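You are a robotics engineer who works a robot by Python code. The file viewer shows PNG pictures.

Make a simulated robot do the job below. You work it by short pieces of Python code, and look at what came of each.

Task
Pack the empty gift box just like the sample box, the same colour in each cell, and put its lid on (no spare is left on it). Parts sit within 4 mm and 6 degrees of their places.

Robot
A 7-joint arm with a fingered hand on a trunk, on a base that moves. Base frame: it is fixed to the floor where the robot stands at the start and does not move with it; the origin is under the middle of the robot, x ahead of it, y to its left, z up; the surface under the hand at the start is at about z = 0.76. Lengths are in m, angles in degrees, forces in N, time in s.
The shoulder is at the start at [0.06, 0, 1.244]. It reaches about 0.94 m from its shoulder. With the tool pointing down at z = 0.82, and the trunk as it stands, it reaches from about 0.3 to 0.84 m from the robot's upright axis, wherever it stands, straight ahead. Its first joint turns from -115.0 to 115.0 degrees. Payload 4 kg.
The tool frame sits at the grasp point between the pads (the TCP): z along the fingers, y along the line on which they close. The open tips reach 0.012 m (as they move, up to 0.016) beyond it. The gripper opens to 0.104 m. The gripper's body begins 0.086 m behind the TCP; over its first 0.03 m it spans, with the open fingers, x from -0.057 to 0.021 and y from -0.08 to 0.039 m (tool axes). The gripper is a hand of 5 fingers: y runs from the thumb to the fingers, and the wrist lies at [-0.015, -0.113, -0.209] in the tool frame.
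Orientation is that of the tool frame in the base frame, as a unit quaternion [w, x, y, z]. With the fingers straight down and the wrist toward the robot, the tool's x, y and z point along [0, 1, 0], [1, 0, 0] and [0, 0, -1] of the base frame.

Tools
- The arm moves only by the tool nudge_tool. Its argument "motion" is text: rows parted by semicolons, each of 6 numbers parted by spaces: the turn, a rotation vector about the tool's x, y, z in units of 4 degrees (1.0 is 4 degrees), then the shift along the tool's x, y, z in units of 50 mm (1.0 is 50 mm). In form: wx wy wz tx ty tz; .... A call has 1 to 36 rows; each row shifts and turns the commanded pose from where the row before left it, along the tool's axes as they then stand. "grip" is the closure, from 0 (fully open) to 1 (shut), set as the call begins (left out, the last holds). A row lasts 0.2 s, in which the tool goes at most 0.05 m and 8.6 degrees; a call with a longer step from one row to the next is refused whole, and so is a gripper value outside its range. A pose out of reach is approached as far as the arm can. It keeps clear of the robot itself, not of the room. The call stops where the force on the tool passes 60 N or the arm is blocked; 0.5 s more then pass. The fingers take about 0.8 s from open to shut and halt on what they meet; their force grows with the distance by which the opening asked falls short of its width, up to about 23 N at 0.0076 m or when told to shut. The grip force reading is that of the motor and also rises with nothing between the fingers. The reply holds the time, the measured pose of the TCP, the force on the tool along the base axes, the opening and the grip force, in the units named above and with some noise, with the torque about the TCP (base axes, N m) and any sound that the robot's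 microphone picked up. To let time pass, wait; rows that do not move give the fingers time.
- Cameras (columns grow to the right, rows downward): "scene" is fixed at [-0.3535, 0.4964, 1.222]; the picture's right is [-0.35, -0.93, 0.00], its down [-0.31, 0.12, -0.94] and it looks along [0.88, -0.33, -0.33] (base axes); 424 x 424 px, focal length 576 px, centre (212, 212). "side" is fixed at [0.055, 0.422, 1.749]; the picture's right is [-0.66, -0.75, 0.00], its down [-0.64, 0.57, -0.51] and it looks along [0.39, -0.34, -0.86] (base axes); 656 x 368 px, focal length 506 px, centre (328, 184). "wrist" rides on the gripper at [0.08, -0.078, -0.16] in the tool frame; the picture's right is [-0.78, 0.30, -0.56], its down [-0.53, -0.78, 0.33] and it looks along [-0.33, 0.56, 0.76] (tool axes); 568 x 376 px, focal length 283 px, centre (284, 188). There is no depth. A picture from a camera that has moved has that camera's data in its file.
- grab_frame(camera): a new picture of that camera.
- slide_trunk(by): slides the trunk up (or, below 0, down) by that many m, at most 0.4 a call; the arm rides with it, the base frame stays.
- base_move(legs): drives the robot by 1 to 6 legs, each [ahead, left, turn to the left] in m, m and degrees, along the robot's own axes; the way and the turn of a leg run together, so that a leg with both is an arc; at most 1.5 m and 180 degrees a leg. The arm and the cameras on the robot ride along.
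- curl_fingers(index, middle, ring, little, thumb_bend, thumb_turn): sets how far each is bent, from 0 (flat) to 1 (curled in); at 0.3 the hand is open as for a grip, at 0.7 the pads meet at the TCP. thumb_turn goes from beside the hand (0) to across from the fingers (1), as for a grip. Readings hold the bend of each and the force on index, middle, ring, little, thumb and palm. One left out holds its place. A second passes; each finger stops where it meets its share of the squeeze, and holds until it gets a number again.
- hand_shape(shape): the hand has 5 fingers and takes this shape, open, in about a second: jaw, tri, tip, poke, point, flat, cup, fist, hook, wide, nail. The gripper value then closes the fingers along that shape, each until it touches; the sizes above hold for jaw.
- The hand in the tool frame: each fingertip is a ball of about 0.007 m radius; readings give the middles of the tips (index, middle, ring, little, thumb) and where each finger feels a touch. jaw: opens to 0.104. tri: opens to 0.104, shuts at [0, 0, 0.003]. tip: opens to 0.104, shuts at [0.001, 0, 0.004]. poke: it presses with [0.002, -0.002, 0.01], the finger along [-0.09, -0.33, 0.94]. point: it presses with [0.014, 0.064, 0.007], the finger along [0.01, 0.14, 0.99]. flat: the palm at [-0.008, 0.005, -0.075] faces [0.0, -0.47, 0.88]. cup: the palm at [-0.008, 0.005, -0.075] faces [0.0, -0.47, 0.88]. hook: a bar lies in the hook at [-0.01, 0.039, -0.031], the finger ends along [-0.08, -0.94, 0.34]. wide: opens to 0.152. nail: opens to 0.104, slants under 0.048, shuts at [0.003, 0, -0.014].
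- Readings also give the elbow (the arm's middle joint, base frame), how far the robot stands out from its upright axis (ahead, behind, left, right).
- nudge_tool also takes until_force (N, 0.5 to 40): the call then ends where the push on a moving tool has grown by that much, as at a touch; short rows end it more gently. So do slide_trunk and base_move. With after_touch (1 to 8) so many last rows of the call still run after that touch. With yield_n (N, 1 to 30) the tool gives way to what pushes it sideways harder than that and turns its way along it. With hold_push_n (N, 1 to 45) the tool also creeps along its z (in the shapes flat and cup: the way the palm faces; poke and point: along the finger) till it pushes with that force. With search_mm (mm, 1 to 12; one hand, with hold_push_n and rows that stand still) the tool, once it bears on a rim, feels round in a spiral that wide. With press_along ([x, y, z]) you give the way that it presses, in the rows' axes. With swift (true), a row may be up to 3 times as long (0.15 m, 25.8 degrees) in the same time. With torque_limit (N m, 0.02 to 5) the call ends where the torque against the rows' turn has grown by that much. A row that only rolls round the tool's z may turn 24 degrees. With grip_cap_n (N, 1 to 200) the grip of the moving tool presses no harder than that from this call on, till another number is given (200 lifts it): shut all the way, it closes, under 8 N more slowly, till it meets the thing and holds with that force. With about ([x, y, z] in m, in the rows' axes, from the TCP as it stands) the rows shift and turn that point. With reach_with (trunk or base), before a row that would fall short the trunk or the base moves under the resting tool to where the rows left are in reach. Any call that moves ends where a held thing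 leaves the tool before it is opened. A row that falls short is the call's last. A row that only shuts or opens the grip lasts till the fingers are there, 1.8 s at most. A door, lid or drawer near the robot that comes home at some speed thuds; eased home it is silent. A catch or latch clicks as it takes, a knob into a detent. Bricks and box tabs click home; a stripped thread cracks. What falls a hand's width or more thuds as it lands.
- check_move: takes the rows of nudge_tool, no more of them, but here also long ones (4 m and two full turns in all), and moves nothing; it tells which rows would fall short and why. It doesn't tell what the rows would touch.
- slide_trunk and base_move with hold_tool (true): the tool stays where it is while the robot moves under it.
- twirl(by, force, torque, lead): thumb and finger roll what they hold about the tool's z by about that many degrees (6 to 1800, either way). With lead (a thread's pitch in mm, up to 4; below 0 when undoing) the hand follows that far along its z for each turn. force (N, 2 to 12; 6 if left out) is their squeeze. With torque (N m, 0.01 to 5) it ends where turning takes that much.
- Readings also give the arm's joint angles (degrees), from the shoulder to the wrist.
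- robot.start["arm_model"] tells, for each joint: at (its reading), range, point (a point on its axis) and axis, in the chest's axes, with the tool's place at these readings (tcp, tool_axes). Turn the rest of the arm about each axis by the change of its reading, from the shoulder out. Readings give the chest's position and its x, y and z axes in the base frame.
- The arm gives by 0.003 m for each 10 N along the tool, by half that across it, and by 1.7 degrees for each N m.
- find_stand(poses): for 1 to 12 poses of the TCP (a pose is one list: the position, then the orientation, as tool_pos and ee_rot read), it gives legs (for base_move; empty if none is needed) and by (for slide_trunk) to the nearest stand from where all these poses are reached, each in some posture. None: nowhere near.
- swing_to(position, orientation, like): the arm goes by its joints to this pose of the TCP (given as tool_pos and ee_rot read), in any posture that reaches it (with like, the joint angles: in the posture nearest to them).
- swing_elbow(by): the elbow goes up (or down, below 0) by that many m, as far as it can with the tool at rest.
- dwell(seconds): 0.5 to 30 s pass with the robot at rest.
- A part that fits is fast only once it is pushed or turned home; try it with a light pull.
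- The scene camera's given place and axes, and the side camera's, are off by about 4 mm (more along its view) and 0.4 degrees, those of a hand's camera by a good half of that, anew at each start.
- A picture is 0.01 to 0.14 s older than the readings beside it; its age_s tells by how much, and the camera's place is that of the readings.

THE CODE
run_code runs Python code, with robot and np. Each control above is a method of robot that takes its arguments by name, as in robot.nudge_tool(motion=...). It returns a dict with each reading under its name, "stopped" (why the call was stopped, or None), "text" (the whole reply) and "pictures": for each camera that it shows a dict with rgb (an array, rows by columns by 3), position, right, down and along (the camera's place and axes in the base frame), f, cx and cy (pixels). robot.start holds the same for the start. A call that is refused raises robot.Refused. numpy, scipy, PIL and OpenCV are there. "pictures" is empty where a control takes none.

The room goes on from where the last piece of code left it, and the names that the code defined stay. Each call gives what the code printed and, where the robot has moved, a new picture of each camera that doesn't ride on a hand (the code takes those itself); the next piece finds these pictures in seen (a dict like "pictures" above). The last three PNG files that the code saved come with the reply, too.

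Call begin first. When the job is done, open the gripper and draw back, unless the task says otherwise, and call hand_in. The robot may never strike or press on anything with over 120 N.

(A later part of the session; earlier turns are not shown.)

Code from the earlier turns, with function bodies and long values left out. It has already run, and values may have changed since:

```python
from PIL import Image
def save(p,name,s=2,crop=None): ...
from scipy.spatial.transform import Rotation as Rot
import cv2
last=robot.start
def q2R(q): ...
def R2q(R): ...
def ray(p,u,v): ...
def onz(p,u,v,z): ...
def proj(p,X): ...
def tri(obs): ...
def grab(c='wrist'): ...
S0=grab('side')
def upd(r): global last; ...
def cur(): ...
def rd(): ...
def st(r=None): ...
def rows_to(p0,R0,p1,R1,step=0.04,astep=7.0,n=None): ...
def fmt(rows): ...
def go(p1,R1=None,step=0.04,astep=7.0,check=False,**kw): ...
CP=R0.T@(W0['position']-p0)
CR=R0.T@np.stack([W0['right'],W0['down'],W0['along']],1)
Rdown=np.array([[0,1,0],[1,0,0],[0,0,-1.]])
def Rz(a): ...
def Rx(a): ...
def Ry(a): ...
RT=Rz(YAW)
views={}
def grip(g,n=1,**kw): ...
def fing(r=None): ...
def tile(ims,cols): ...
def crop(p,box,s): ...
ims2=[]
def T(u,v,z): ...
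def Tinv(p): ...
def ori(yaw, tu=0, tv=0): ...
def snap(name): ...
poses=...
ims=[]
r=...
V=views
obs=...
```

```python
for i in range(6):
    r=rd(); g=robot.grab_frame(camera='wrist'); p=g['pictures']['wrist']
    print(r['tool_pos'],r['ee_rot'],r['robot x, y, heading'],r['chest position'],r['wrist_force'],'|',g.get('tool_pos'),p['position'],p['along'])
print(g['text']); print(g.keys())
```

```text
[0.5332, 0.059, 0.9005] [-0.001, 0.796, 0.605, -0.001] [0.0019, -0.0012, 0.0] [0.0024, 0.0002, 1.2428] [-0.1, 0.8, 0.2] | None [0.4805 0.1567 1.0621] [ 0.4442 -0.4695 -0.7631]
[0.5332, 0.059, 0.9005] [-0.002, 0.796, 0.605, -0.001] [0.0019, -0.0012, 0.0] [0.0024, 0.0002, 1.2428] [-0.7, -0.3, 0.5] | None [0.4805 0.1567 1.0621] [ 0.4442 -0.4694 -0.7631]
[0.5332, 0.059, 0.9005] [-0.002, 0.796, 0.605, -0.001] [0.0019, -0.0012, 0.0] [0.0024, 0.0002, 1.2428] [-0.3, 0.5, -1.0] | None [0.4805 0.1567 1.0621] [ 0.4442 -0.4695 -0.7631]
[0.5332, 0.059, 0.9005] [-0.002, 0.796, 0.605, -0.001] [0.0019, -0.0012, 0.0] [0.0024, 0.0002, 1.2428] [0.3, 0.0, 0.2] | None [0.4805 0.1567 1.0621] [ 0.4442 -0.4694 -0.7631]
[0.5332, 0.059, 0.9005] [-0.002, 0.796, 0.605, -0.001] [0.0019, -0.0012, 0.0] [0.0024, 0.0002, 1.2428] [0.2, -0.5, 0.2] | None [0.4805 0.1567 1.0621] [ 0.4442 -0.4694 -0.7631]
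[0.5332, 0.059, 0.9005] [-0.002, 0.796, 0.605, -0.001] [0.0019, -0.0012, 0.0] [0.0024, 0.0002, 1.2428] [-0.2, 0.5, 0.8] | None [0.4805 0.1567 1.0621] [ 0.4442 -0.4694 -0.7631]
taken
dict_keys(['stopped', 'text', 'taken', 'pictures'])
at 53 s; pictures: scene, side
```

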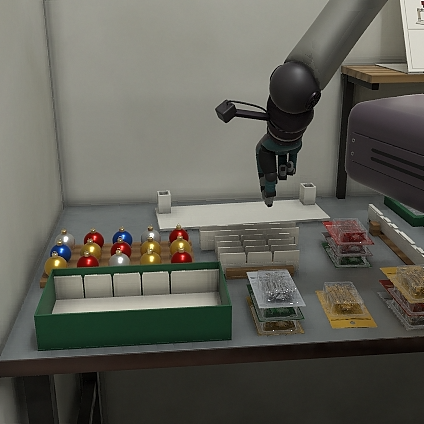

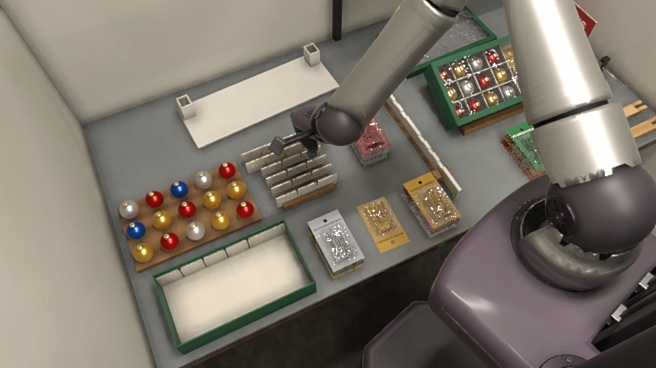

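```python
from scipy.optimize import least_squares
from scipy.ndimage import map_coordinates, gaussian_filter
cl=[[(592,919),(655,953),(715,984),(766,1011),(812,1033)],[(634,873),(694,909),(745,938),(790,965),(828,989)],[(674,838),(724,871),(769,901),(809,927),(843,950)]]
cc=[[(127,143),(252,224),(362,297),(462,362),(552,421)],[(213,84),(322,162),(421,231),(510,295),(591,352)],[(285,38),(381,108),(470,175),(551,237),(625,292)]]
cs=[[(357,632),(424,604),(489,577),(551,551),(612,524)],[(339,576),(404,549),(467,524),(529,499),(589,474)],[(321,523),(386,497),(448,473),(508,449),(567,426)]]
COL=[list('GRSGR'),list('BGRGG'),list('SRBSR')]
B0={}
for i in range(3):
    for j in range(5):
        X,res=tri([(V['l'],cl[i][j][0]-568,cl[i][j][1]-752),(V['c'],cc[i][j][0]/2.5,cc[i][j][1]/2.5),(S0,cs[i][j][0]/2.5,cs[i][j][1]/2.5)])
        B0[i,j]=Tinv(X); print(i,j,COL[i][j],Tinv(X),res)
# hand mask (tip shape, 0.85): polygon
def handmask():
    m=np.zeros((376,568),np.uint8)
    poly=np.array([(266,228),(280,195),(310,165),(345,138),(380,133),(420,155),(480,205),(530,250),(568,258),(568,376),(400,376),(385,305),(330,318),(290,312),(255,290),(250,258),(275,248)])
    cv2.fillPoly(m,[poly],1); return cv2.dilate(m,np.ones((5,5),np.uint8))>0
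HM=handmask()
im=V['e']['rgb'].copy(); im[HM]//=3; Image.fromarray(im).save('a.png')
```

```text
0 0 G [0.482  0.5847 0.7813] [[-3.6, -0.7], [0.6, 2.4], [-0.2, -1.3]]
0 1 R [0.4806 0.5279 0.7843] [[0.3, 0.5], [-1.3, 1.2], [-0.5, -1.1]]
0 2 S [0.4804 0.4709 0.7847] [[-0.2, 0.3], [-1.0, 1.1], [-0.3, -1.0]]
0 3 G [0.4792 0.4148 0.7874] [[0.1, 0.2], [-1.6, 0.6], [0.1, -1.1]]
0 4 R [0.4804 0.3585 0.7874] [[-0.2, 0.4], [-1.3, 0.1], [0.3, -0.9]]
1 0 B [0.5349 0.5842 0.7877] [[0.2, 1.1], [-1.5, 0.6], [-0.3, -1.2]]
1 1 G [0.5347 0.527  0.7883] [[-0.6, 0.2], [-1.0, 0.6], [0.1, -1.0]]
1 2 R [0.5358 0.4712 0.7877] [[-0.6, 0.6], [-1.3, 0.5], [0.1, -1.3]]
1 3 G [0.5347 0.4148 0.7892] [[-0.5, 0.7], [-1.3, 0.2], [0.2, -1.2]]
1 4 G [0.5346 0.3596 0.7893] [[0.9, 0.2], [-1.6, 0.2], [0.1, -0.7]]
2 0 S [0.5936 0.5852 0.7843] [[-0.3, 1.0], [-1.3, 0.2], [-0.1, -1.2]]
2 1 R [0.5889 0.5271 0.7917] [[-0.1, 1.2], [-0.9, 0.0], [-0.2, -0.9]]
2 2 B [0.5882 0.4709 0.7927] [[-0.2, 1.1], [-1.1, 0.0], [-0.1, -1.0]]
2 3 S [0.5899 0.4152 0.7911] [[-0.3, 1.0], [-1.0, -0.2], [0.1, -1.0]]
2 4 R [0.5917 0.3599 0.7889] [[0.5, 0.9], [-1.5, 0.1], [-0.1, -1.0]]
at 53 s; pictures: a.png
```

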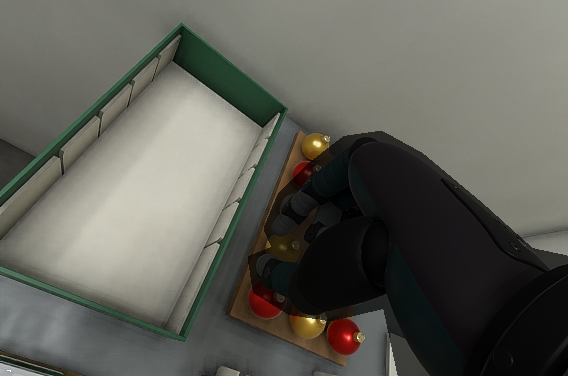

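```python
def camT(p): # camera in table frame
    Rc=np.stack([p['right'],p['down'],p['along']],1); U,_,Vt=np.linalg.svd(Rc); Rc=U@Vt
    return RT.T@np.array(p['position']), RT.T@Rc, p['f'],p['cx'],p['cy']
def pj(cam,X):
    o,R,f,cx,cy=cam; d=(np.asarray(X,float)-o)@R
    return np.stack([cx+f*d[...,0]/d[...,2],cy+f*d[...,1]/d[...,2]],-1)
def rays(cam,uv):
    o,R,f,cx,cy=cam; uv=np.asarray(uv,float)
    d=np.stack([(uv[...,0]-cx)/f,(uv[...,1]-cy)/f,np.ones(uv.shape[:-1])],-1)@R.T
    return d/np.linalg.norm(d,axis=-1,keepdims=True)
def corr(cam,x): # correction in camera frame: x[:3] m, x[3:] rad
    o,R,f,cx,cy=cam
    return o+R@x[:3], R@Rot.from_rotvec(x[3:6]).as_matrix(), f,cx,cy
def samp(img,pts):
    return map_coordinates(img,[pts[...,1]-0.5,pts[...,0]-0.5],order=1,mode='nearest')
def search(img,pts,nrm,w,sign=0,thr=3,mask=None):
    # img: 2D or 3D float; returns edge points & ok
    s=np.arange(-w-1,w+1.01,0.25)
    P=pts[:,None,:]+s[None,:,None]*nrm[:,None,:]
    if img.ndim==2:
        v=samp(img,P); g=(v[:,4:]-v[:,:-4]); g=g*sign if sign else np.abs(g)
    else:
        v=np.stack([samp(img[...,c],P) for c in range(img.shape[2])],-1); g=np.linalg.norm(v[:,4:]-v[:,:-4],axis=-1)
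    sm=s[2:-2]; k=np.argmax(g[:,2:-2],1)+2; i=np.arange(len(pts))
    gm=g[i,k]
    wt=np.clip(g-0.5*gm[:,None],0,None)*(np.abs(sm[None,:]-sm[k][:,None])<=1.26)
    off=(wt*sm).sum(1)/np.maximum(wt.sum(1),1e-9)
    out=pts+off[:,None]*nrm
    H,W=img.shape[:2]
    ok=(gm>thr)&(k>2)&(k<len(sm)-3)&(out[:,0]>3)&(out[:,0]<W-3)&(out[:,1]>3)&(out[:,1]<H-3)
    if mask is not None:
        ok&=~mask[np.clip(out[:,1].astype(int),0,H-1),np.clip(out[:,0].astype(int),0,W-1)]
    return out,ok
def lineres(cam,P,Q,uv):
    o=cam[0]; n=np.cross(P-o,Q-o); nc=n@cam[1]; nc=nc/np.hypot(nc[0],nc[1])
    return (uv[:,0]-cam[3])*nc[0]+(uv[:,1]-cam[4])*nc[1]+cam[2]*nc[2]
def linepts(cam,P,Q,sp=3,m=0.06):
    a,b=pj(cam,np.array([P,Q])); 
    if min((P-cam[0])@cam[1][:,2],(Q-cam[0])@cam[1][:,2])<0.03: return np.zeros((0,2)),np.zeros((0,2))
    L=np.linalg.norm(b-a); n=int(min(200,max(3,L/sp)))
    pts=a+(b-a)*np.linspace(m,1-m,n)[:,None]; t=(b-a)/L
    return pts,np.tile([-t[1],t[0]],(n,1))
def sphres(cam,C,r,uv):
    d=C-cam[0];D=np.linalg.norm(d)
    return (np.arccos(np.clip(rays(cam,uv)@d/D,-1,1))-np.arcsin(r/D))*cam[2]
def sphpts(cam,C,r,n=40):
    d=C-cam[0];D=np.linalg.norm(d);d=d/D;a=np.cross(d,[0.3,0.5,0.1]);a/=np.linalg.norm(a);b=np.cross(d,a)
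    th=np.linspace(0,2*np.pi,n,endpoint=False);e=np.cos(th)[:,None]*a+np.sin(th)[:,None]*b
    al=np.arcsin(r/D)
    p=pj(cam,cam[0]+np.cos(al)*d+np.sin(al)*e);p2=pj(cam,cam[0]+np.cos(al+1e-3)*d+np.sin(al+1e-3)*e)
    nr=p2-p;return p,nr/np.linalg.norm(nr,axis=1,keepdims=True)
# box params: cu,cv,yaw(deg),hu,hv,ztop,wall,zfloor,zliner
def boxlines(b):
    cu,cv,yw,hu,hv,zt,t,zf,zl=b; R=Rz(yw); c=np.array([cu,cv,0])
    W=lambda x,y,z:c+R@np.array([x,y,z])
    L={}
    for s in (1,-1):
        L['ou',s]=(W(s*hu,-hv,zt),W(s*hu,hv,zt),R@[s,0,0])
        L['ov',s]=(W(-hu,s*hv,zt),W(hu,s*hv,zt),R@[0,s,0])
        L['iv',s]=(W(-hu+.01,s*(hv-t),zt),W(hu-.01,s*(hv-t),zt),R@[0,s,0])
        L['fv',s]=(W(-hu+.02,s*(hv-t),zf),W(hu-.02,s*(hv-t),zf),R@[0,s,0])
        L['lu',s]=(W(s*(hu-t),-hv+.01,zl),W(s*(hu-t),hv-.01,zl),R@[s,0,0])
    return L
def green(p):
    if 'gr' not in p:
        a=p['rgb'].astype(float); p['gr']=gaussian_filter(a[...,0],0.5)
        p['col']=gaussian_filter(a,(0.5,0.5,0))
    return p['gr']
def boxmeas(p,cam,b,w,mask=HM):
    M=[];img=green(p)
    for k,(P,Q,n) in boxlines(b).items():
        side=(cam[0]-P)@n
        if k[0] in('ou','ov'):
            if side>-0.01: continue
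            dirn=n  # brighter (more red) outward
        elif k[0]=='iv':
            if side<0.01: continue
            dirn=-n
        elif k[0] in('fv','lu'):
            if side>-0.03: continue
            dirn=-n
        pts,nr=linepts(cam,P,Q)
        if len(pts)==0: continue
        m=(P+Q)/2; sg=np.sign((pj(cam,m+dirn*1e-3)-pj(cam,m))@nr[0])
        o,ok=search(img,pts,nr,w,sg,6,mask)
        if ok.sum()>4: M.append((k,o[ok]))
    return M
names=list('efghijklm')
cams={n:camT(V[n]) for n in names}
keys=[k for k in B0 if COL[k[0]][k[1]]!='S']
bx=np.array([0.335,0.433,0,0.077,0.141,0.817,0.0025,0.763,0.805])
bc={k:np.array([*B0[k][:2],0.788]) for k in B0}; br=0.0175
dx={n:np.zeros(6) for n in names}
def bmeas(p,cam,w,ks,mask=HM):
    green(p);M=[]
    for k in ks:
        if (bc[k]-cam[0])@cam[1][:,2]<0.1: continue
        pts,nr=sphpts(cam,bc[k],br); o,ok=search(p['col'],pts,nr,w,0,12,mask)
        if ok.sum()>12: M.append((k,o[ok]))
    return M
for w in (4,3,2,1.5):
    MB={n:boxmeas(V[n],corr(cams[n],dx[n]),bx,w) for n in names}
    MS={n:bmeas(V[n],corr(cams[n],dx[n]),w,keys) for n in names}
    def unpack(x):
        b=x[:9];r=x[9];c={k:x[10+3*i:13+3*i] for i,k in enumerate(keys)};o=10+3*len(keys)
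        return b,r,c,{n:x[o+6*i:o+6*i+6] for i,n in enumerate(names)}
    def f(x):
        b,r,c,d=unpack(x);L=boxlines(b);out=[]
        for n in names:
            cam=corr(cams[n],d[n])
            out+=[lineres(cam,L[k][0],L[k][1],uv) for k,uv in MB[n]]+[sphres(cam,c[k],r,uv) for k,uv in MS[n]]
            out+=[d[n][:3]/0.004,d[n][3:]/0.008]
        return np.concatenate(out)
    x0=np.r_[bx,br,np.concatenate([bc[k] for k in keys]),np.concatenate([dx[n] for n in names])]
    s=least_squares(f,x0,loss='soft_l1',f_scale=0.4,x_scale='jac',max_nfev=25)
    bx,br,c,dx=unpack(s.x);bc.update(c)
    print(w,len(s.fun),np.median(np.abs(s.fun)),bx,br)
for n in names: print(n,dx[n][:3]*1000,np.degrees(dx[n][3:]))
for k in keys: print(k,bc[k])
```

```text
4 3939 0.2982797196884661 [0.3335 0.434  0.1669 0.078  0.1429 0.8148 0.0034 0.76   0.8037] 0.019238081590479697
3 4365 0.27134403255015743 [0.3342 0.4334 0.2276 0.0787 0.1446 0.8118 0.0043 0.758  0.804 ] 0.01983927080935049
2 4398 0.257555453490681 [0.3345 0.434  0.219  0.0789 0.1449 0.8115 0.0046 0.7582 0.8044] 0.019927657812822137
1.5 4348 0.26039296559840125 [0.3343 0.4342 0.1805 0.0777 0.1428 0.8158 0.0049 0.7639 0.81  ] 0.01960291824305623
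e [-4.6005 -0.7805  1.7226] [ 0.2219  0.8526 -0.1134]
f [-5.0547 -1.1732  1.1015] [0.2866 0.7203 0.19  ]
g [-0.5645 -4.2014 -0.3484] [ 0.0671  0.3029 -0.1627]
h [-0.5754 -0.1178  0.4522] [0.3248 0.2165 0.1431]
i [ 0.5847 -1.617  -2.7037] [0.0219 0.1052 0.0693]
j [ 4.7867 -4.3387  0.5628] [-0.2781 -0.2538 -0.1271]
k [-0.1271 -2.1159 -0.5991] [-0.2184  0.1076 -0.1413]
l [ 3.1012 -0.3659  1.0327] [ 0.23   -0.1085  0.0176]
m [0.9274 0.2255 1.8305] [ 0.0111  0.1176 -0.0121]
(0, 0) [0.4817 0.5816 0.7906]
(0, 1) [0.483  0.5257 0.7891]
(0, 3) [0.4825 0.4127 0.7899]
(0, 4) [0.4835 0.3561 0.7894]
(1, 0) [0.539  0.5822 0.7893]
(1, 1) [0.5388 0.5256 0.7894]
(1, 2) [0.5398 0.4693 0.7879]
(1, 3) [0.5388 0.4129 0.7898]
(1, 4) [0.5397 0.3564 0.789 ]
(2, 1) [0.5962 0.526  0.7883]
(2, 2) [0.5968 0.4697 0.7875]
(2, 4) [0.5961 0.3569 0.7887]
at 53 s; pictures: none, as the robot has not moved
```

```python
def overlay(p,cam,lines=(),pts=(),box=None,s=3,col=(255,0,255)):
    H,W=p['rgb'].shape[:2]; box=box or (0,0,W,H)
    im=np.array(crop(p,box,s)); o=np.array(box[:2])
    for P,Q in lines:
        a,b=(pj(cam,np.array([P,Q]))-o)*s-0.5
        cv2.line(im,tuple(int(x*16) for x in a),tuple(int(x*16) for x in b),col,1,cv2.LINE_AA,4)
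    for q in pts:
        a=(np.array(q)-o)*s-0.5; cv2.circle(im,tuple(int(x*16) for x in a),20,(0,255,255),-1,cv2.LINE_AA,4)
    return Image.fromarray(im)
for n,fn in (('e','a.png'),('j','b.png')):
    cam=corr(cams[n],dx[n])
    L=boxlines(bx)
    overlay(V[n],cam,[L[k][:2] for k,_ in MB[n]],np.concatenate([uv for _,uv in MB[n]+MS[n]]),(0,0,370,376),4).save(fn)
for n in names:
    cam=corr(cams[n],dx[n])
    print(n,[(k,round(float(np.median(np.abs(lineres(cam,L[k][0],L[k][1],uv)))),2)) for k,uv in MB[n]],[round(float(np.median(np.abs(sphres(cam,bc[k],br,uv)))),2) for k,uv in MS[n]])
```

```text
e [(('ou', 1), 0.37), (('ov', 1), 0.14), (('fv', 1), 0.36), (('lu', 1), 0.18), (('ou', -1), 0.26), (('iv', -1), 0.23), (('lu', -1), 0.15)] [0.32, 0.74, 0.36, 0.14, 0.33]
f [(('ou', 1), 0.45), (('ov', 1), 0.12), (('fv', 1), 0.05), (('lu', 1), 0.26), (('ou', -1), 0.17), (('lu', -1), 0.27)] [0.16, 0.58, 0.47, 0.17]
g [(('ov', 1), 0.17), (('fv', 1), 0.26), (('ou', -1), 0.43), (('ov', -1), 0.15), (('lu', -1), 0.61)] [0.25, 0.45, 0.43, 0.24, 0.25, 0.22]
h [(('ou', 1), 0.2), (('ov', 1), 0.05), (('fv', 1), 0.19), (('ou', -1), 0.22), (('ov', -1), 0.08), (('fv', -1), 0.41)] [0.2, 0.48, 0.32, 0.32, 0.1, 0.28, 0.3]
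i [(('ou', 1), 0.37), (('ov', 1), 0.17), (('fv', 1), 0.22), (('lu', 1), 0.9), (('ou', -1), 0.15)] [0.39, 0.23, 0.39, 0.23, 0.35, 0.33, 0.14]
j [(('ou', 1), 0.42), (('ov', 1), 0.05), (('fv', 1), 0.33), (('lu', 1), 0.31), (('ov', -1), 0.14)] [0.23, 0.3, 0.13, 0.47, 0.19, 0.29, 0.28, 0.29, 0.4, 0.24, 0.13, 0.4]
k [(('ou', 1), 0.17), (('ov', 1), 0.29), (('fv', 1), 0.27), (('lu', 1), 0.09), (('ou', -1), 0.19), (('ov', -1), 0.14), (('lu', -1), 0.59)] [0.3, 0.22, 0.24, 0.3, 0.32, 0.32, 0.31, 0.35, 0.17, 0.32]
l [] [0.25, 0.14, 0.31, 0.27, 0.13, 0.35, 0.33, 0.25, 0.24, 0.13, 0.13, 0.48]
m [] [0.17, 0.19, 0.25]
at 53 s; pictures: a.png, b.png
```

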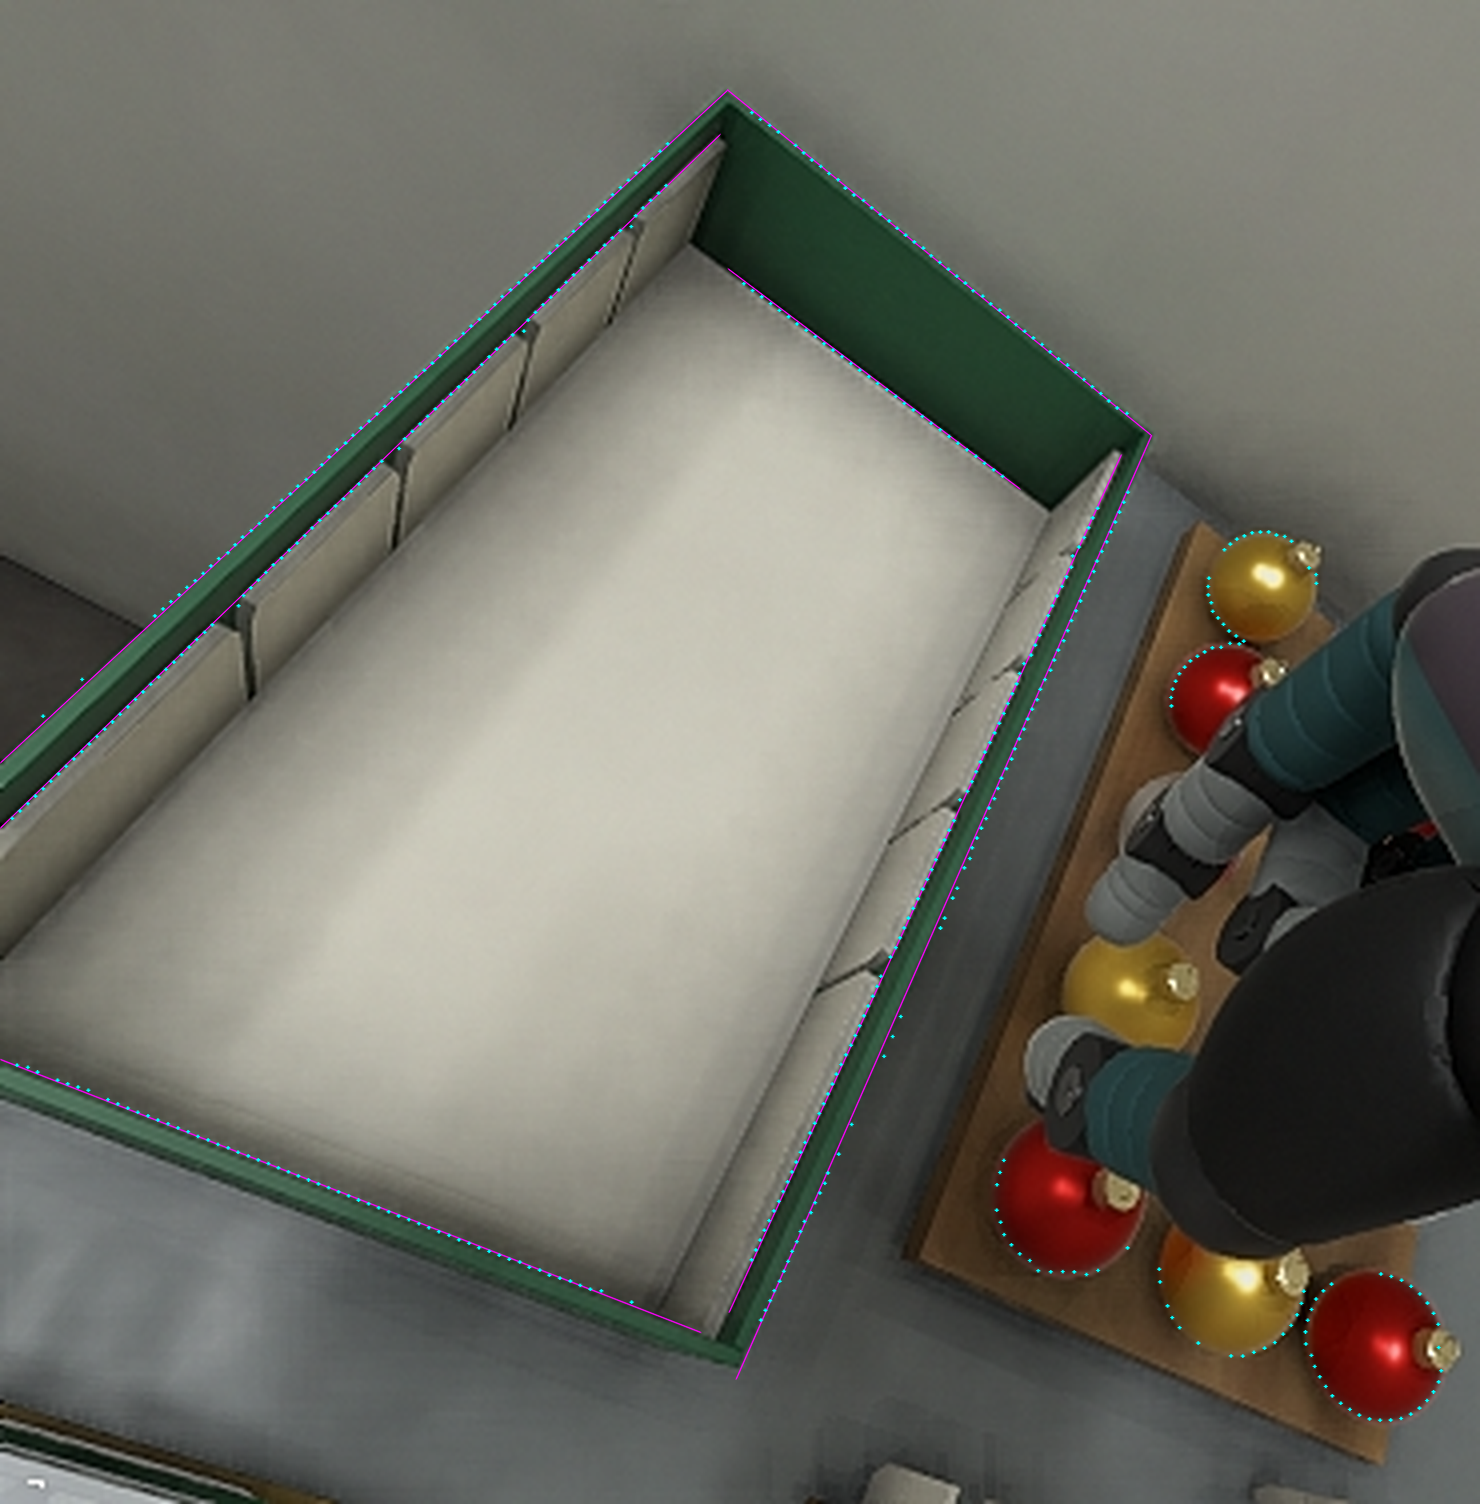

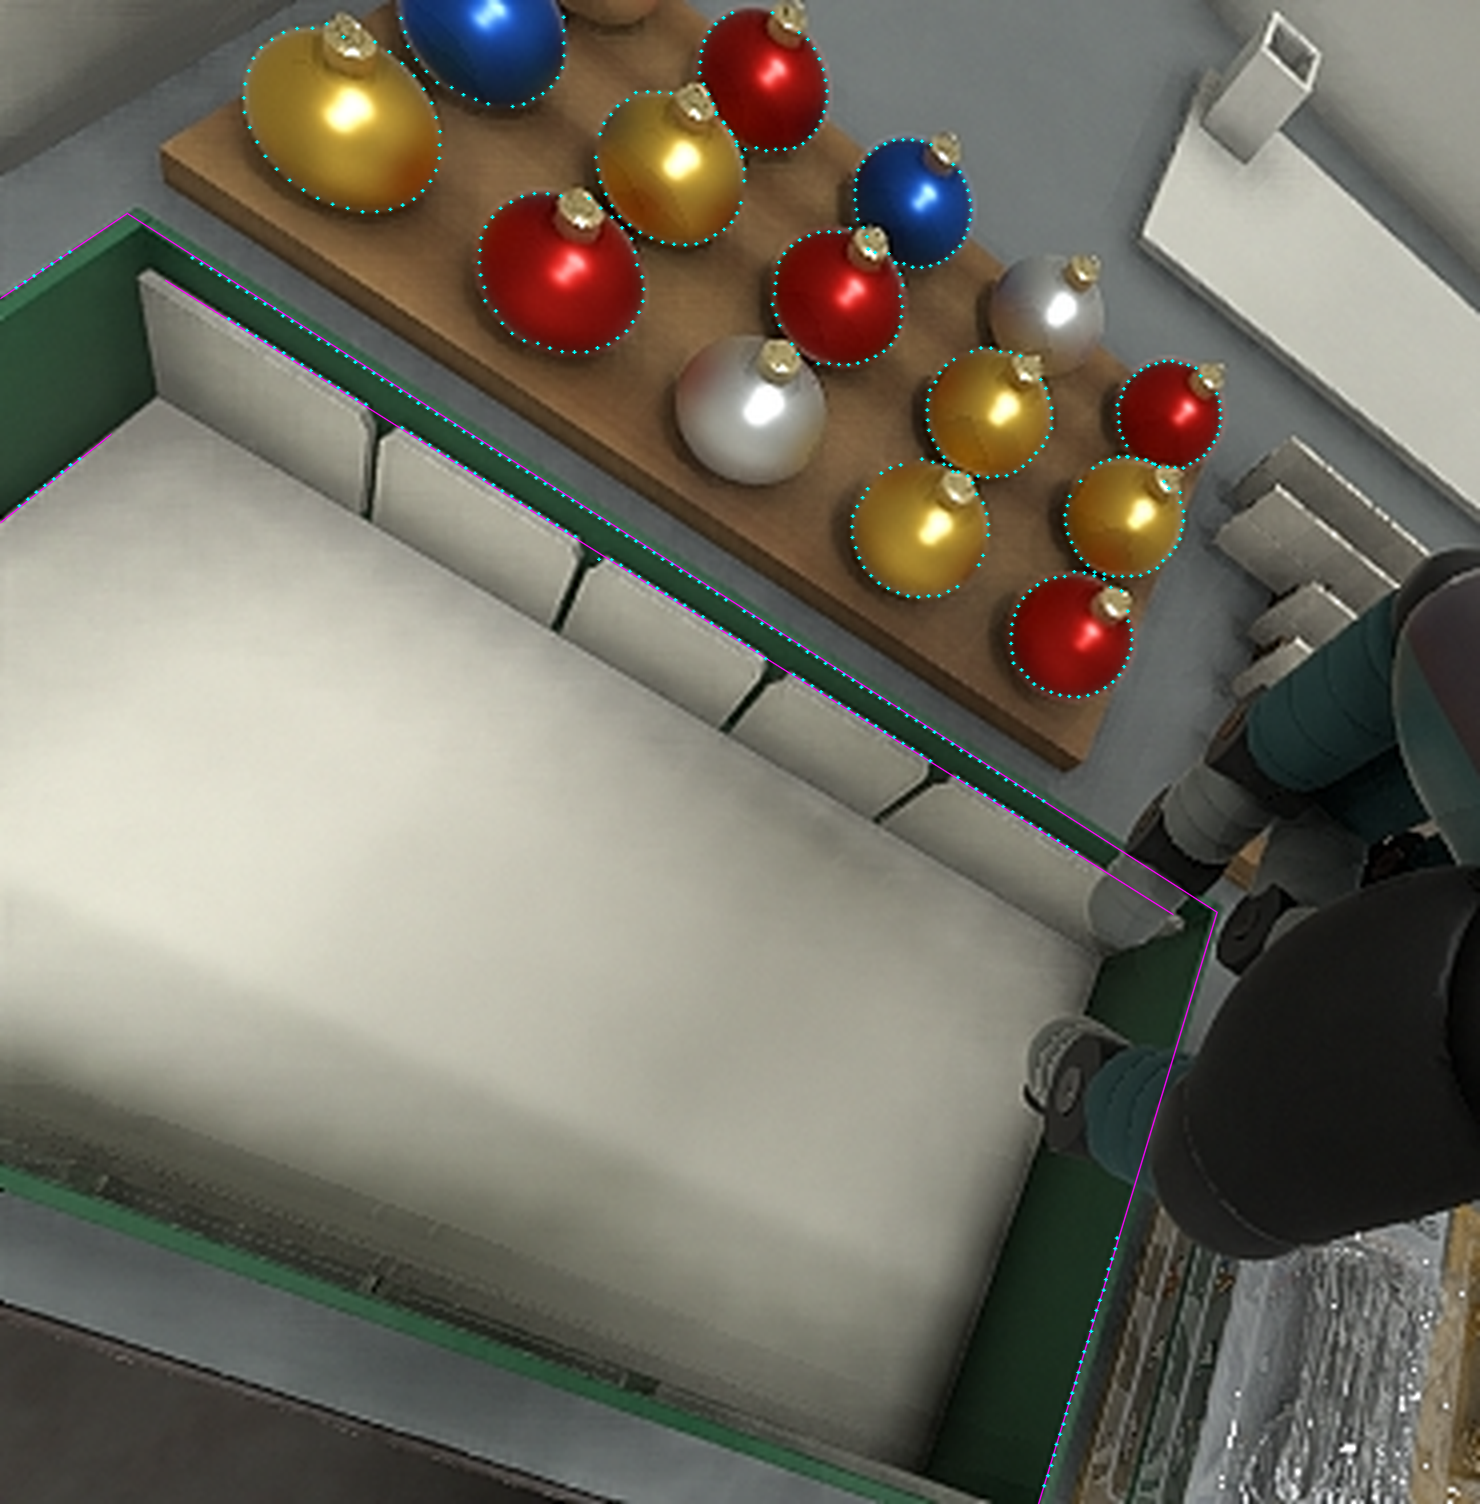

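```python
def camT(p,k=None):
    Rc=np.stack([p['right'],p['down'],p['along']],1); U,_,Vt=np.linalg.svd(Rc); Rc=U@Vt
    return RT.T@np.array(p['position']), RT.T@Rc, p['f'],p['cx'],p['cy'],0.0 if k is None else k
def norm_(cam,uv):
    o,R,f,cx,cy,k=cam; uv=np.asarray(uv,float)
    x=(uv-[cx,cy])/f; return x*(1+k*(x**2).sum(-1,keepdims=True))
def pj(cam,X):
    o,R,f,cx,cy,k=cam; d=(np.asarray(X,float)-o)@R
    xu=d[...,:2]/d[...,2:]; ru=np.linalg.norm(xu,axis=-1,keepdims=True)+1e-12; r=ru.copy()
    if k!=0:
        for _ in range(6): r=r-(r*(1+k*r*r)-ru)/np.maximum(1+3*k*r*r,0.3)
    return np.array([cx,cy])+f*xu*r/ru
def rays(cam,uv):
    x=norm_(cam,uv); d=np.concatenate([x,np.ones(x.shape[:-1]+(1,))],-1)@cam[1].T
    return d/np.linalg.norm(d,axis=-1,keepdims=True)
def corr(cam,x,k=None,fs=1):
    o,R,f,cx,cy,k0=cam
    return o+R@x[:3], R@Rot.from_rotvec(x[3:6]).as_matrix(), f*fs,cx,cy,(k0 if k is None else k)
def lineres(cam,P,Q,uv):
    o=cam[0]; n=np.cross(P-o,Q-o); nc=n@cam[1]; nc=nc/np.hypot(nc[0],nc[1]); x=norm_(cam,uv)
    return (x@nc[:2]+nc[2])*cam[2]
def linepts(cam,P,Q,sp=3,m=0.06):
    if min((P-cam[0])@cam[1][:,2],(Q-cam[0])@cam[1][:,2])<0.03: return np.zeros((0,2)),np.zeros((0,2))
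    a,b=pj(cam,np.array([P,Q])); L=np.linalg.norm(b-a); n=int(min(150,max(3,L/sp)))
    X=P+(Q-P)*np.linspace(m,1-m,n)[:,None]; pts=pj(cam,X); t=pj(cam,X+(Q-P)*1e-3)-pts; t/=np.linalg.norm(t,axis=1,keepdims=True)
    return pts,np.stack([-t[:,1],t[:,0]],1)
def green(p):
    if 'gr2' not in p:
        a=p['rgb'].astype(float); p['col']=gaussian_filter(a,(0.5,0.5,0)); a=p['col']
        p['gr2']=-np.clip((a[...,1]-a[...,0])/(a[...,1]+10)*200,0,80); p['gr']=a[...,0]
    return p['gr2']
def boxmeas(p,cam,b,w,mask=HM):
    M=[];img=green(p)
    for k,(P,Q,n) in boxlines(b).items():
        side=(cam[0]-P)@n; im=img
        if k[0] in('ou','ov'):
            if side>-0.01: continue
            dirn=n
        elif k[0]=='iv':
            if side<0.01: continue
            dirn=-n; im=p['gr']
        elif k[0] in('fv','lu'):
            if side>-0.03: continue
            dirn=-n; im=p['gr']
        pts,nr=linepts(cam,P,Q)
        if len(pts)==0: continue
        m=(P+Q)/2; sg=np.sign((pj(cam,m+dirn*1e-3)-pj(cam,m))@nr[len(nr)//2])
        o,ok=search(im,pts,nr,w,sg,10,mask)
        if ok.sum()>4: M.append((k,o[ok]))
    return M
def overlay(p,cam,lines=(),pts=(),box=None,s=3,col=(255,0,255)):
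    H,W=p['rgb'].shape[:2]; box=box or (0,0,W,H)
    im=np.array(crop(p,box,s)); o=np.array(box[:2])
    for P,Q in lines:
        P=np.array(P);Q=np.array(Q)
        a=(pj(cam,P+(Q-P)*np.linspace(0,1,12)[:,None])-o)*s-0.5
        if np.abs(a).max()<1e5: cv2.polylines(im,[(a*16).astype(np.int32)],False,col,1,cv2.LINE_AA,4)
    for q in pts:
        a=(np.array(q)-o)*s-0.5; cv2.circle(im,tuple(int(x*16) for x in a),20,(0,255,255),-1,cv2.LINE_AA,4)
    return Image.fromarray(im)
cams={n:camT(V[n]) for n in names}
K1=0.0
bx[6]=0.003
for w in (4,3,2,1.5):
    MB={n:boxmeas(V[n],corr(cams[n],dx[n],K1),bx,w) for n in names}
    MS={n:bmeas(V[n],corr(cams[n],dx[n],K1),w,keys) for n in names}
    def f(x):
        b,r,c,d=unpack(x);L=boxlines(b);out=[]
        for n in names:
            cam=corr(cams[n],d[n],x[-1])
            out+=[lineres(cam,L[k][0],L[k][1],uv) for k,uv in MB[n]]+[sphres(cam,c[k],r,uv) for k,uv in MS[n]]
            out+=[d[n][:3]/0.004,d[n][3:]/0.008]
        return np.concatenate(out)
    x0=np.r_[bx,br,np.concatenate([bc[k] for k in keys]),np.concatenate([dx[n] for n in names]),K1]
    s=least_squares(f,x0,loss='soft_l1',f_scale=0.3,x_scale='jac',max_nfev=25)
    bx,br,c,dx=unpack(s.x);bc.update(c);K1=s.x[-1]
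    print(w,len(s.fun),np.median(np.abs(s.fun)),bx,br,K1)
for n in names: print(n,dx[n][:3]*1000,np.degrees(dx[n][3:]))
for k in keys: print(k,bc[k])
```

```text
4 4603 0.14000060711282866 [0.3344 0.4332 0.2706 0.0788 0.1429 0.8154 0.0031 0.7598 0.8023] 0.019882561124292007 -0.00062507792343801
3 4718 0.15015452017477682 [0.3343 0.4331 0.2398 0.0789 0.143  0.8151 0.0031 0.7596 0.8021] 0.019875658452806103 0.00033243258881259836
2 4732 0.14869771643498686 [0.3344 0.4332 0.2414 0.0788 0.143  0.8152 0.0031 0.7597 0.8022] 0.019870695326291304 0.00012128363812749247
1.5 4666 0.141803491628747 [0.3344 0.4333 0.2149 0.0778 0.1413 0.8186 0.0031 0.7638 0.8059] 0.019674287740749523 -0.00048117935489570097
e [-1.2468 -1.1055 -0.2189] [ 0.111   0.3973 -0.0948]
f [-2.1211 -2.3509 -0.6777] [0.0684 0.2138 0.0313]
g [-0.4243 -2.5442 -0.0998] [ 0.1863  0.3423 -0.0782]
h [-0.4727 -0.5888  0.3819] [0.0994 0.3087 0.0238]
i [ 0.9086 -1.8571 -0.0932] [0.0228 0.1126 0.0724]
j [ 0.2431 -2.0366  0.3808] [0.1085 0.4593 0.0929]
k [-0.426  -0.4193  1.4938] [0.2326 0.1716 0.0569]
l [ 2.6082 -0.6375  1.2003] [0.324  0.0605 0.0036]
m [ 2.2617 -0.2564  1.5823] [ 0.0932  0.1225 -0.0937]
(0, 0) [0.4828 0.5815 0.7899]
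(0, 1) [0.4843 0.5258 0.7879]
(0, 3) [0.4837 0.4125 0.7893]
(0, 4) [0.4847 0.3558 0.7888]
(1, 0) [0.5405 0.5825 0.7881]
(1, 1) [0.54   0.5256 0.789 ]
(1, 2) [0.5407 0.4692 0.7877]
(1, 3) [0.5401 0.4127 0.7895]
(1, 4) [0.541  0.3561 0.7888]
(2, 1) [0.5973 0.526  0.7879]
(2, 2) [0.598  0.4695 0.7876]
(2, 4) [0.5975 0.3565 0.7889]
at 53 s; pictures: none, as the robot has not moved
```

```python
def camB(p):
    p0,R0=p['tool']; U,_,Vt=np.linalg.svd(CR); 
    return RT.T@(p0+R0@CP), RT.T@R0@(U@Vt), p['f'],p['cx'],p['cy'],0.0
for lab,cf in (('A',camT),('B',camB)):
    cs_={n:cf(V[n]) for n in names}
    def f(x):
        b=x[:9];r=x[9];c={k:x[10+3*i:13+3*i] for i,k in enumerate(keys)};L=boxlines(b);out=[]
        for n in names:
            cam=corr(cs_[n],x[-6:])
            out+=[lineres(cam,L[k][0],L[k][1],uv) for k,uv in MB[n]]+[sphres(cam,c[k],r,uv) for k,uv in MS[n]]
        return np.concatenate(out)
    x0=np.r_[bx,br,np.concatenate([bc[k] for k in keys]),np.zeros(6)]
    s=least_squares(f,x0,loss='soft_l1',f_scale=0.5,x_scale='jac',max_nfev=40)
    print(lab,np.median(np.abs(s.fun)),np.sqrt(np.mean(s.fun**2)),s.x[:10],s.x[-6:-3]*1000,np.degrees(s.x[-3:]))
    globals()['sol'+lab]=s.x
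```

```text
A 0.4878167769875077 0.7949288274227532 [ 0.3347  0.4343 -0.3873  0.0768  0.1396  0.8161  0.0036  0.7625  0.8046  0.0197] [-5.958  -3.4794  5.0264] [-0.3504  0.8618  0.2264]
B 0.31528173191341624 0.508119225043687 [0.336  0.4324 0.8042 0.0773 0.14   0.8154 0.0036 0.7625 0.804  0.0194] [-0.6936  1.5652  5.3843] [ 0.4351  0.0898 -0.4351]
at 53 s; pictures: none, as the robot has not moved
```

```python
def rob(r,s=0.3): return np.sign(r)*np.sqrt(2*s*s*(np.sqrt(1+(r/s)**2)-1))
for lab,cf in (('A',camT),('B',camB)):
    cs_={n:cf(V[n]) for n in names}
    def f(x):
        b,r,c,d=unpack(x);L=boxlines(b);out=[]
        for n in names:
            cam=corr(corr(cs_[n],x[-6:]),d[n])
            out+=[rob(lineres(cam,L[k][0],L[k][1],uv))/0.8 for k,uv in MB[n]]+[rob(sphres(cam,c[k],r,uv))/0.8 for k,uv in MS[n]]
            out+=[d[n][:3]/0.001,d[n][3:]/0.002]
        out+=[x[-6:-3]/[0.003,0.003,0.005],x[-3:]/0.005]
        return np.concatenate(out)
    x0=np.r_[bx,br,np.concatenate([bc[k] for k in keys]),np.zeros(6*len(names)),np.zeros(6)]
    s=least_squares(f,x0,x_scale='jac',max_nfev=40)
    print(lab,s.cost,np.median(np.abs(s.fun)),s.x[:10],s.x[-6:-3]*1000,np.degrees(s.x[-3:]))
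    d=unpack(s.x)[3]
    for n in names: print('  ',n,cs_[n][1]@d[n][:3]*1000,np.degrees(cs_[n][1]@d[n][3:]))
    globals()['sol'+lab]=s.x
```

```text
A 213.3240400543425 0.17403506786150996 [0.3351 0.4342 0.3552 0.0775 0.1406 0.8179 0.0031 0.7634 0.8052 0.0196] [-0.748  -1.6318  2.4278] [ 0.1997  0.2481 -0.1089]
   e [ 0.3605 -0.3552 -0.2528] [ 0.0062 -0.0897  0.0294]
   f [-1.44   -0.5943 -0.0348] [-0.0472  0.0724 -0.0152]
   g [0.1575 0.5371 0.4044] [ 0.0823 -0.0306  0.071 ]
   h [ 0.6747 -0.1034 -0.1854] [ 0.0036 -0.0721 -0.0229]
   i [0.3061 0.384  0.6811] [-0.006   0.1081 -0.0624]
   j [0.6595 0.212  0.3676] [ 0.0044 -0.102  -0.0871]
   k [-0.3237  0.456  -1.1335] [ 0.0801 -0.0213  0.0098]
   l [ 0.0436 -0.2519  0.4302] [-0.0014 -0.0228  0.0741]
   m [-0.4337 -0.2811 -0.2735] [-0.025   0.0323  0.0183]
B 214.70776593074314 0.1743389388763471 [0.3358 0.4327 0.3991 0.077  0.1397 0.8161 0.0031 0.762  0.8035 0.0194] [-2.1266  0.3633  5.0562] [ 0.1612  0.3424 -0.2102]
   e [-0.8175 -0.8043 -0.0523] [ 0.0273 -0.0218 -0.0872]
   f [ 0.8303 -0.2022  0.0534] [-0.0034 -0.0309  0.0499]
   g [-0.1853  0.3858  0.4839] [0.0738 0.0038 0.0203]
   h [-0.3025 -0.303   0.4876] [ 0.0074 -0.0655  0.0316]
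   i [1.0489 0.9547 0.1023] [-0.025   0.1419  0.0038]
   j [ 0.1276  0.7879 -0.9672] [-0.001   0.0062 -0.0065]
   k [-0.5737 -0.1836 -0.5399] [ 0.0382 -0.0554  0.0082]
   l [-0.3604 -0.3236  0.2606] [0.0177 0.008  0.003 ]
   m [ 0.2351 -0.2979  0.1732] [-0.0159 -0.0245  0.0106]
at 53 s; pictures: none, as the robot has not moved
```

```python
def dpose(c1,c2): # c2 relative to c1 in c1's frame
    return np.r_[c1[1].T@(c2[0]-c1[0]),Rot.from_matrix(c1[1].T@c2[1]).as_rotvec()]
cA={n:camT(V[n]) for n in names}; cB={n:camB(V[n]) for n in names}
SG=np.array([.001,.001,.001,.002,.002,.002])
def f(x):
    b,r,c,d=unpack(x);L=boxlines(b);out=[]
    for n in names:
        cam=corr(cA[n],d[n])
        out+=[rob(lineres(cam,L[k][0],L[k][1],uv))/0.8 for k,uv in MB[n]]+[rob(sphres(cam,c[k],r,uv))/0.8 for k,uv in MS[n]]
        out+=[dpose(corr(cA[n],x[-12:-6]),cam)/SG,dpose(corr(cB[n],x[-6:]),cam)/SG]
    for y in (x[-12:-6],x[-6:]): out+=[y[:3]/[0.003,0.003,0.005],y[3:]/0.005]
    return np.concatenate(out)
x0=np.r_[bx,br,np.concatenate([bc[k] for k in keys]),np.zeros(6*len(names)),np.zeros(12)]
s=least_squares(f,x0,x_scale='jac',max_nfev=40)
bx,br,c,dx=unpack(s.x);bc.update(c);XA=s.x[-12:-6].copy();XB=s.x[-6:].copy()
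print(bx,br,XA,XB)
def camE(p):
    a=corr(camT(p),XA)
    if 'tool' not in p: return a
    return corr(a,dpose(a,corr(camB(p),XB))/2)
for n in names:
    V[n]['cam']=corr(cA[n],dx[n]); e=dpose(camE(V[n]),V[n]['cam']); print(n,e[:3]*1000,np.degrees(e[3:]))
U,_,Vt=np.linalg.svd(CR)
camTool=corr((CP,U@Vt,283.3,284.,188.,0.),XB); print(camTool)
from PIL import ImageDraw
def rect(p,cam,O,a,b,ra,rb,res=0.0002,grid=0.01):
    # plane O+s*a+t*b ; picture: s to the right, t upward
    ss=np.arange(ra[0],ra[1],res)+res/2; tt=np.arange(rb[1],rb[0],-res)-res/2
    X=np.array(O)+ss[None,:,None]*np.array(a)+tt[:,None,None]*np.array(b)
    uv=(pj(cam,X)-0.5).astype(np.float32)
    im=Image.fromarray(cv2.remap(p['rgb'],uv[...,0],uv[...,1],cv2.INTER_CUBIC)); d=ImageDraw.Draw(im)
    for s_ in np.arange(np.ceil(ra[0]/grid)*grid,ra[1],grid):
        x=(s_-ra[0])/res; d.line([(x,0),(x,8)],fill=(255,255,0)); d.text((x+2,8),'%d'%round(s_*1000),fill=(255,255,0))
        for t_ in np.arange(np.ceil(rb[0]/grid)*grid,rb[1],grid):
            y=(rb[1]-t_)/res; d.point([(x,y),(x+1,y),(x,y+1),(x-1,y),(x,y-1)],fill=(255,0,255))
    for t_ in np.arange(np.ceil(rb[0]/grid)*grid,rb[1],grid):
        y=(rb[1]-t_)/res; d.line([(0,y),(8,y)],fill=(255,255,0)); d.text((10,y-5),'%d'%round(t_*1000),fill=(255,255,0))
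    return im
Rb=Rz(bx[2]);cb=np.array([bx[0],bx[1],0])
ui=bx[3]-bx[6]-0.004
ims=[rect(V[n],V[n]['cam'],cb+Rb@[sg*ui,0,0],Rb@[0,1,0],[0,0,1],(-0.145,0.145),(0.755,0.82)) for n,sg in (('j',1),('i',1),('g',-1),('h',-1))]
tile(ims,1).save('a.png')
```

```text
[0.3355 0.4335 0.3617 0.0772 0.1401 0.8172 0.0031 0.7629 0.8046] 0.019495830670767263 [-0.0012 -0.0009  0.0038  0.0036  0.0042 -0.002 ] [-0.0013 -0.0005  0.0034  0.0023  0.0057 -0.003 ]
e [-0.3264  0.3476 -0.2694] [-0.0175  0.041   0.0029]
f [-0.3524  0.1052 -0.3473] [-0.0045 -0.0326 -0.0093]
g [ 0.597  -0.3096 -0.0416] [ 0.0487  0.0587 -0.0456]
h [ 0.1396  0.3018 -0.114 ] [-0.022   0.0456 -0.0191]
i [ 0.3669 -0.7207  0.1402] [-0.0424 -0.0701  0.0327]
j [-0.326  -0.4599  0.3158] [0.0161 0.025  0.0481]
k [-0.6705  0.2534  0.5551] [ 0.0414 -0.029   0.0067]
l [ 0.3131  0.122  -0.1968] [ 0.0172 -0.0021 -0.0204]
m [0.1176 0.2845 0.1025] [-0.0097  0.0087 -0.0189]
(array([ 0.0813, -0.0759, -0.1575]), array([[-0.7735, -0.5376, -0.3356],
       [ 0.2952, -0.7742,  0.5598],
       [-0.5608,  0.334 ,  0.7576]]), 283.3, 284.0, 188.0, 0.0)
at 53 s; pictures: a.png
```

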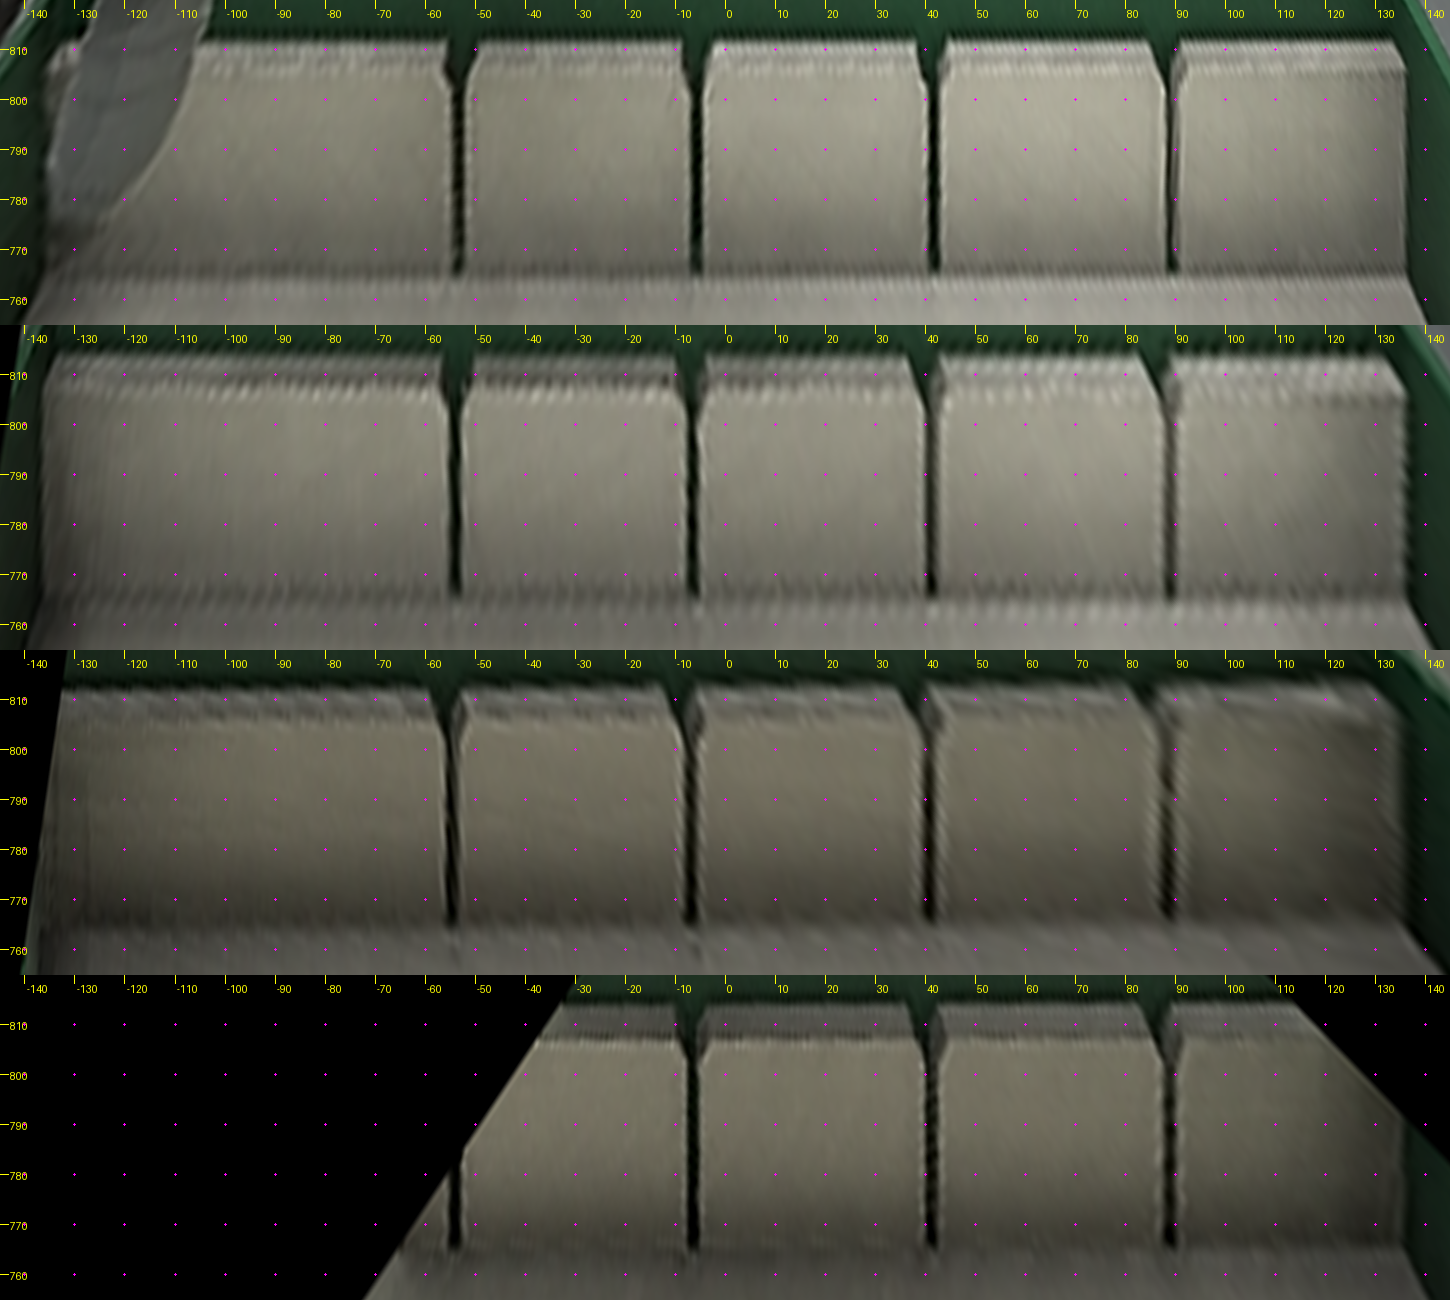

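```python
poses=[('n',(0.52,0.15,0.87),ori(0)),('o',(0.42,0.15,0.88),ori(0,0,-15)),('p',(0.57,0.22,0.88),ori(60)),('q',(0.60,0.20,0.88),ori(100))]
ims=[]
for n,p,R in poses:
    c=go(T(*p),R,check=True)
    if not c.startswith('every'): print(n,c); continue
    r=go(T(*p),R); snap(n); print(n,Tinv(last['tool_pos']),'elbow',Tinv(last['elbow']),last['joint angles'])
    ims.append(crop(views[n],(0,0,380,376),2))
tile(ims,2).save('a.png')
ims=[rect(V[n],camE(V[n]),[0,0,0.805],[0,-1,0],[1,0,0],(-0.34,-0.10),(0.44,0.66),res=0.00035) for n in 'mnpq']
tile(ims,2).save('b.png')
```

```text
n [0.5207 0.1485 0.8703] elbow [ 0.3741 -0.0511  1.3753] [27.3, 67.7, 34.5, 110.1, -139.8, 43.9, 130.5]
o [0.4209 0.1515 0.8804] elbow [ 0.3919 -0.0435  1.3237] [25.5, 76.9, 33.8, 129.5, -161.5, 80.4, 149.5]
p would fall short: row 2, 3, 4, 5, 6, 7, 8, 9 (row 2: joint 5, 7 at its end (1 is at the shoulder); short by 0.009 m and 4.0 degrees; another posture of the arm reaches the last pose; with reach_with the robot looks for a place from which the rows are in reach)
fingertips at the last pose, as now bent (base frame): [[0.617, 0.068, 0.876], [0.61, 0.049, 0.927], [0.619, 0.035, 0.936], [0.626, 0.026, 0.942], [0.595, 0.047, 0.877]]
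q would fall short: row 2, 3, 4, 5, 6, 7, 8, 9, 10, 11, 12, 13, 14, 15 (row 2: joint 5, 7 at its end (1 is at the shoulder); short by 0.009 m and 5.0 degrees; another posture of the arm reaches the last pose; with reach_with the robot looks for a place from which the rows are in reach)
fingertips at the last pose, as now bent (base frame): [[0.631, 0.045, 0.876], [0.638, 0.026, 0.927], [0.654, 0.021, 0.936], [0.665, 0.019, 0.942], [0.628, 0.014, 0.877]]
Traceback (most recent call last):
  File "code18", line 9, in <module>
    ims=[rect(V[n],camE(V[n]),[0,0,0.805],[0,-1,0],[1,0,0],(-0.34,-0.10),(0.44,0.66),res=0.00035) for n in 'mnpq']
              ~^^^
KeyError: 'p'
at 56 s; pictures: scene, side, a.png
```

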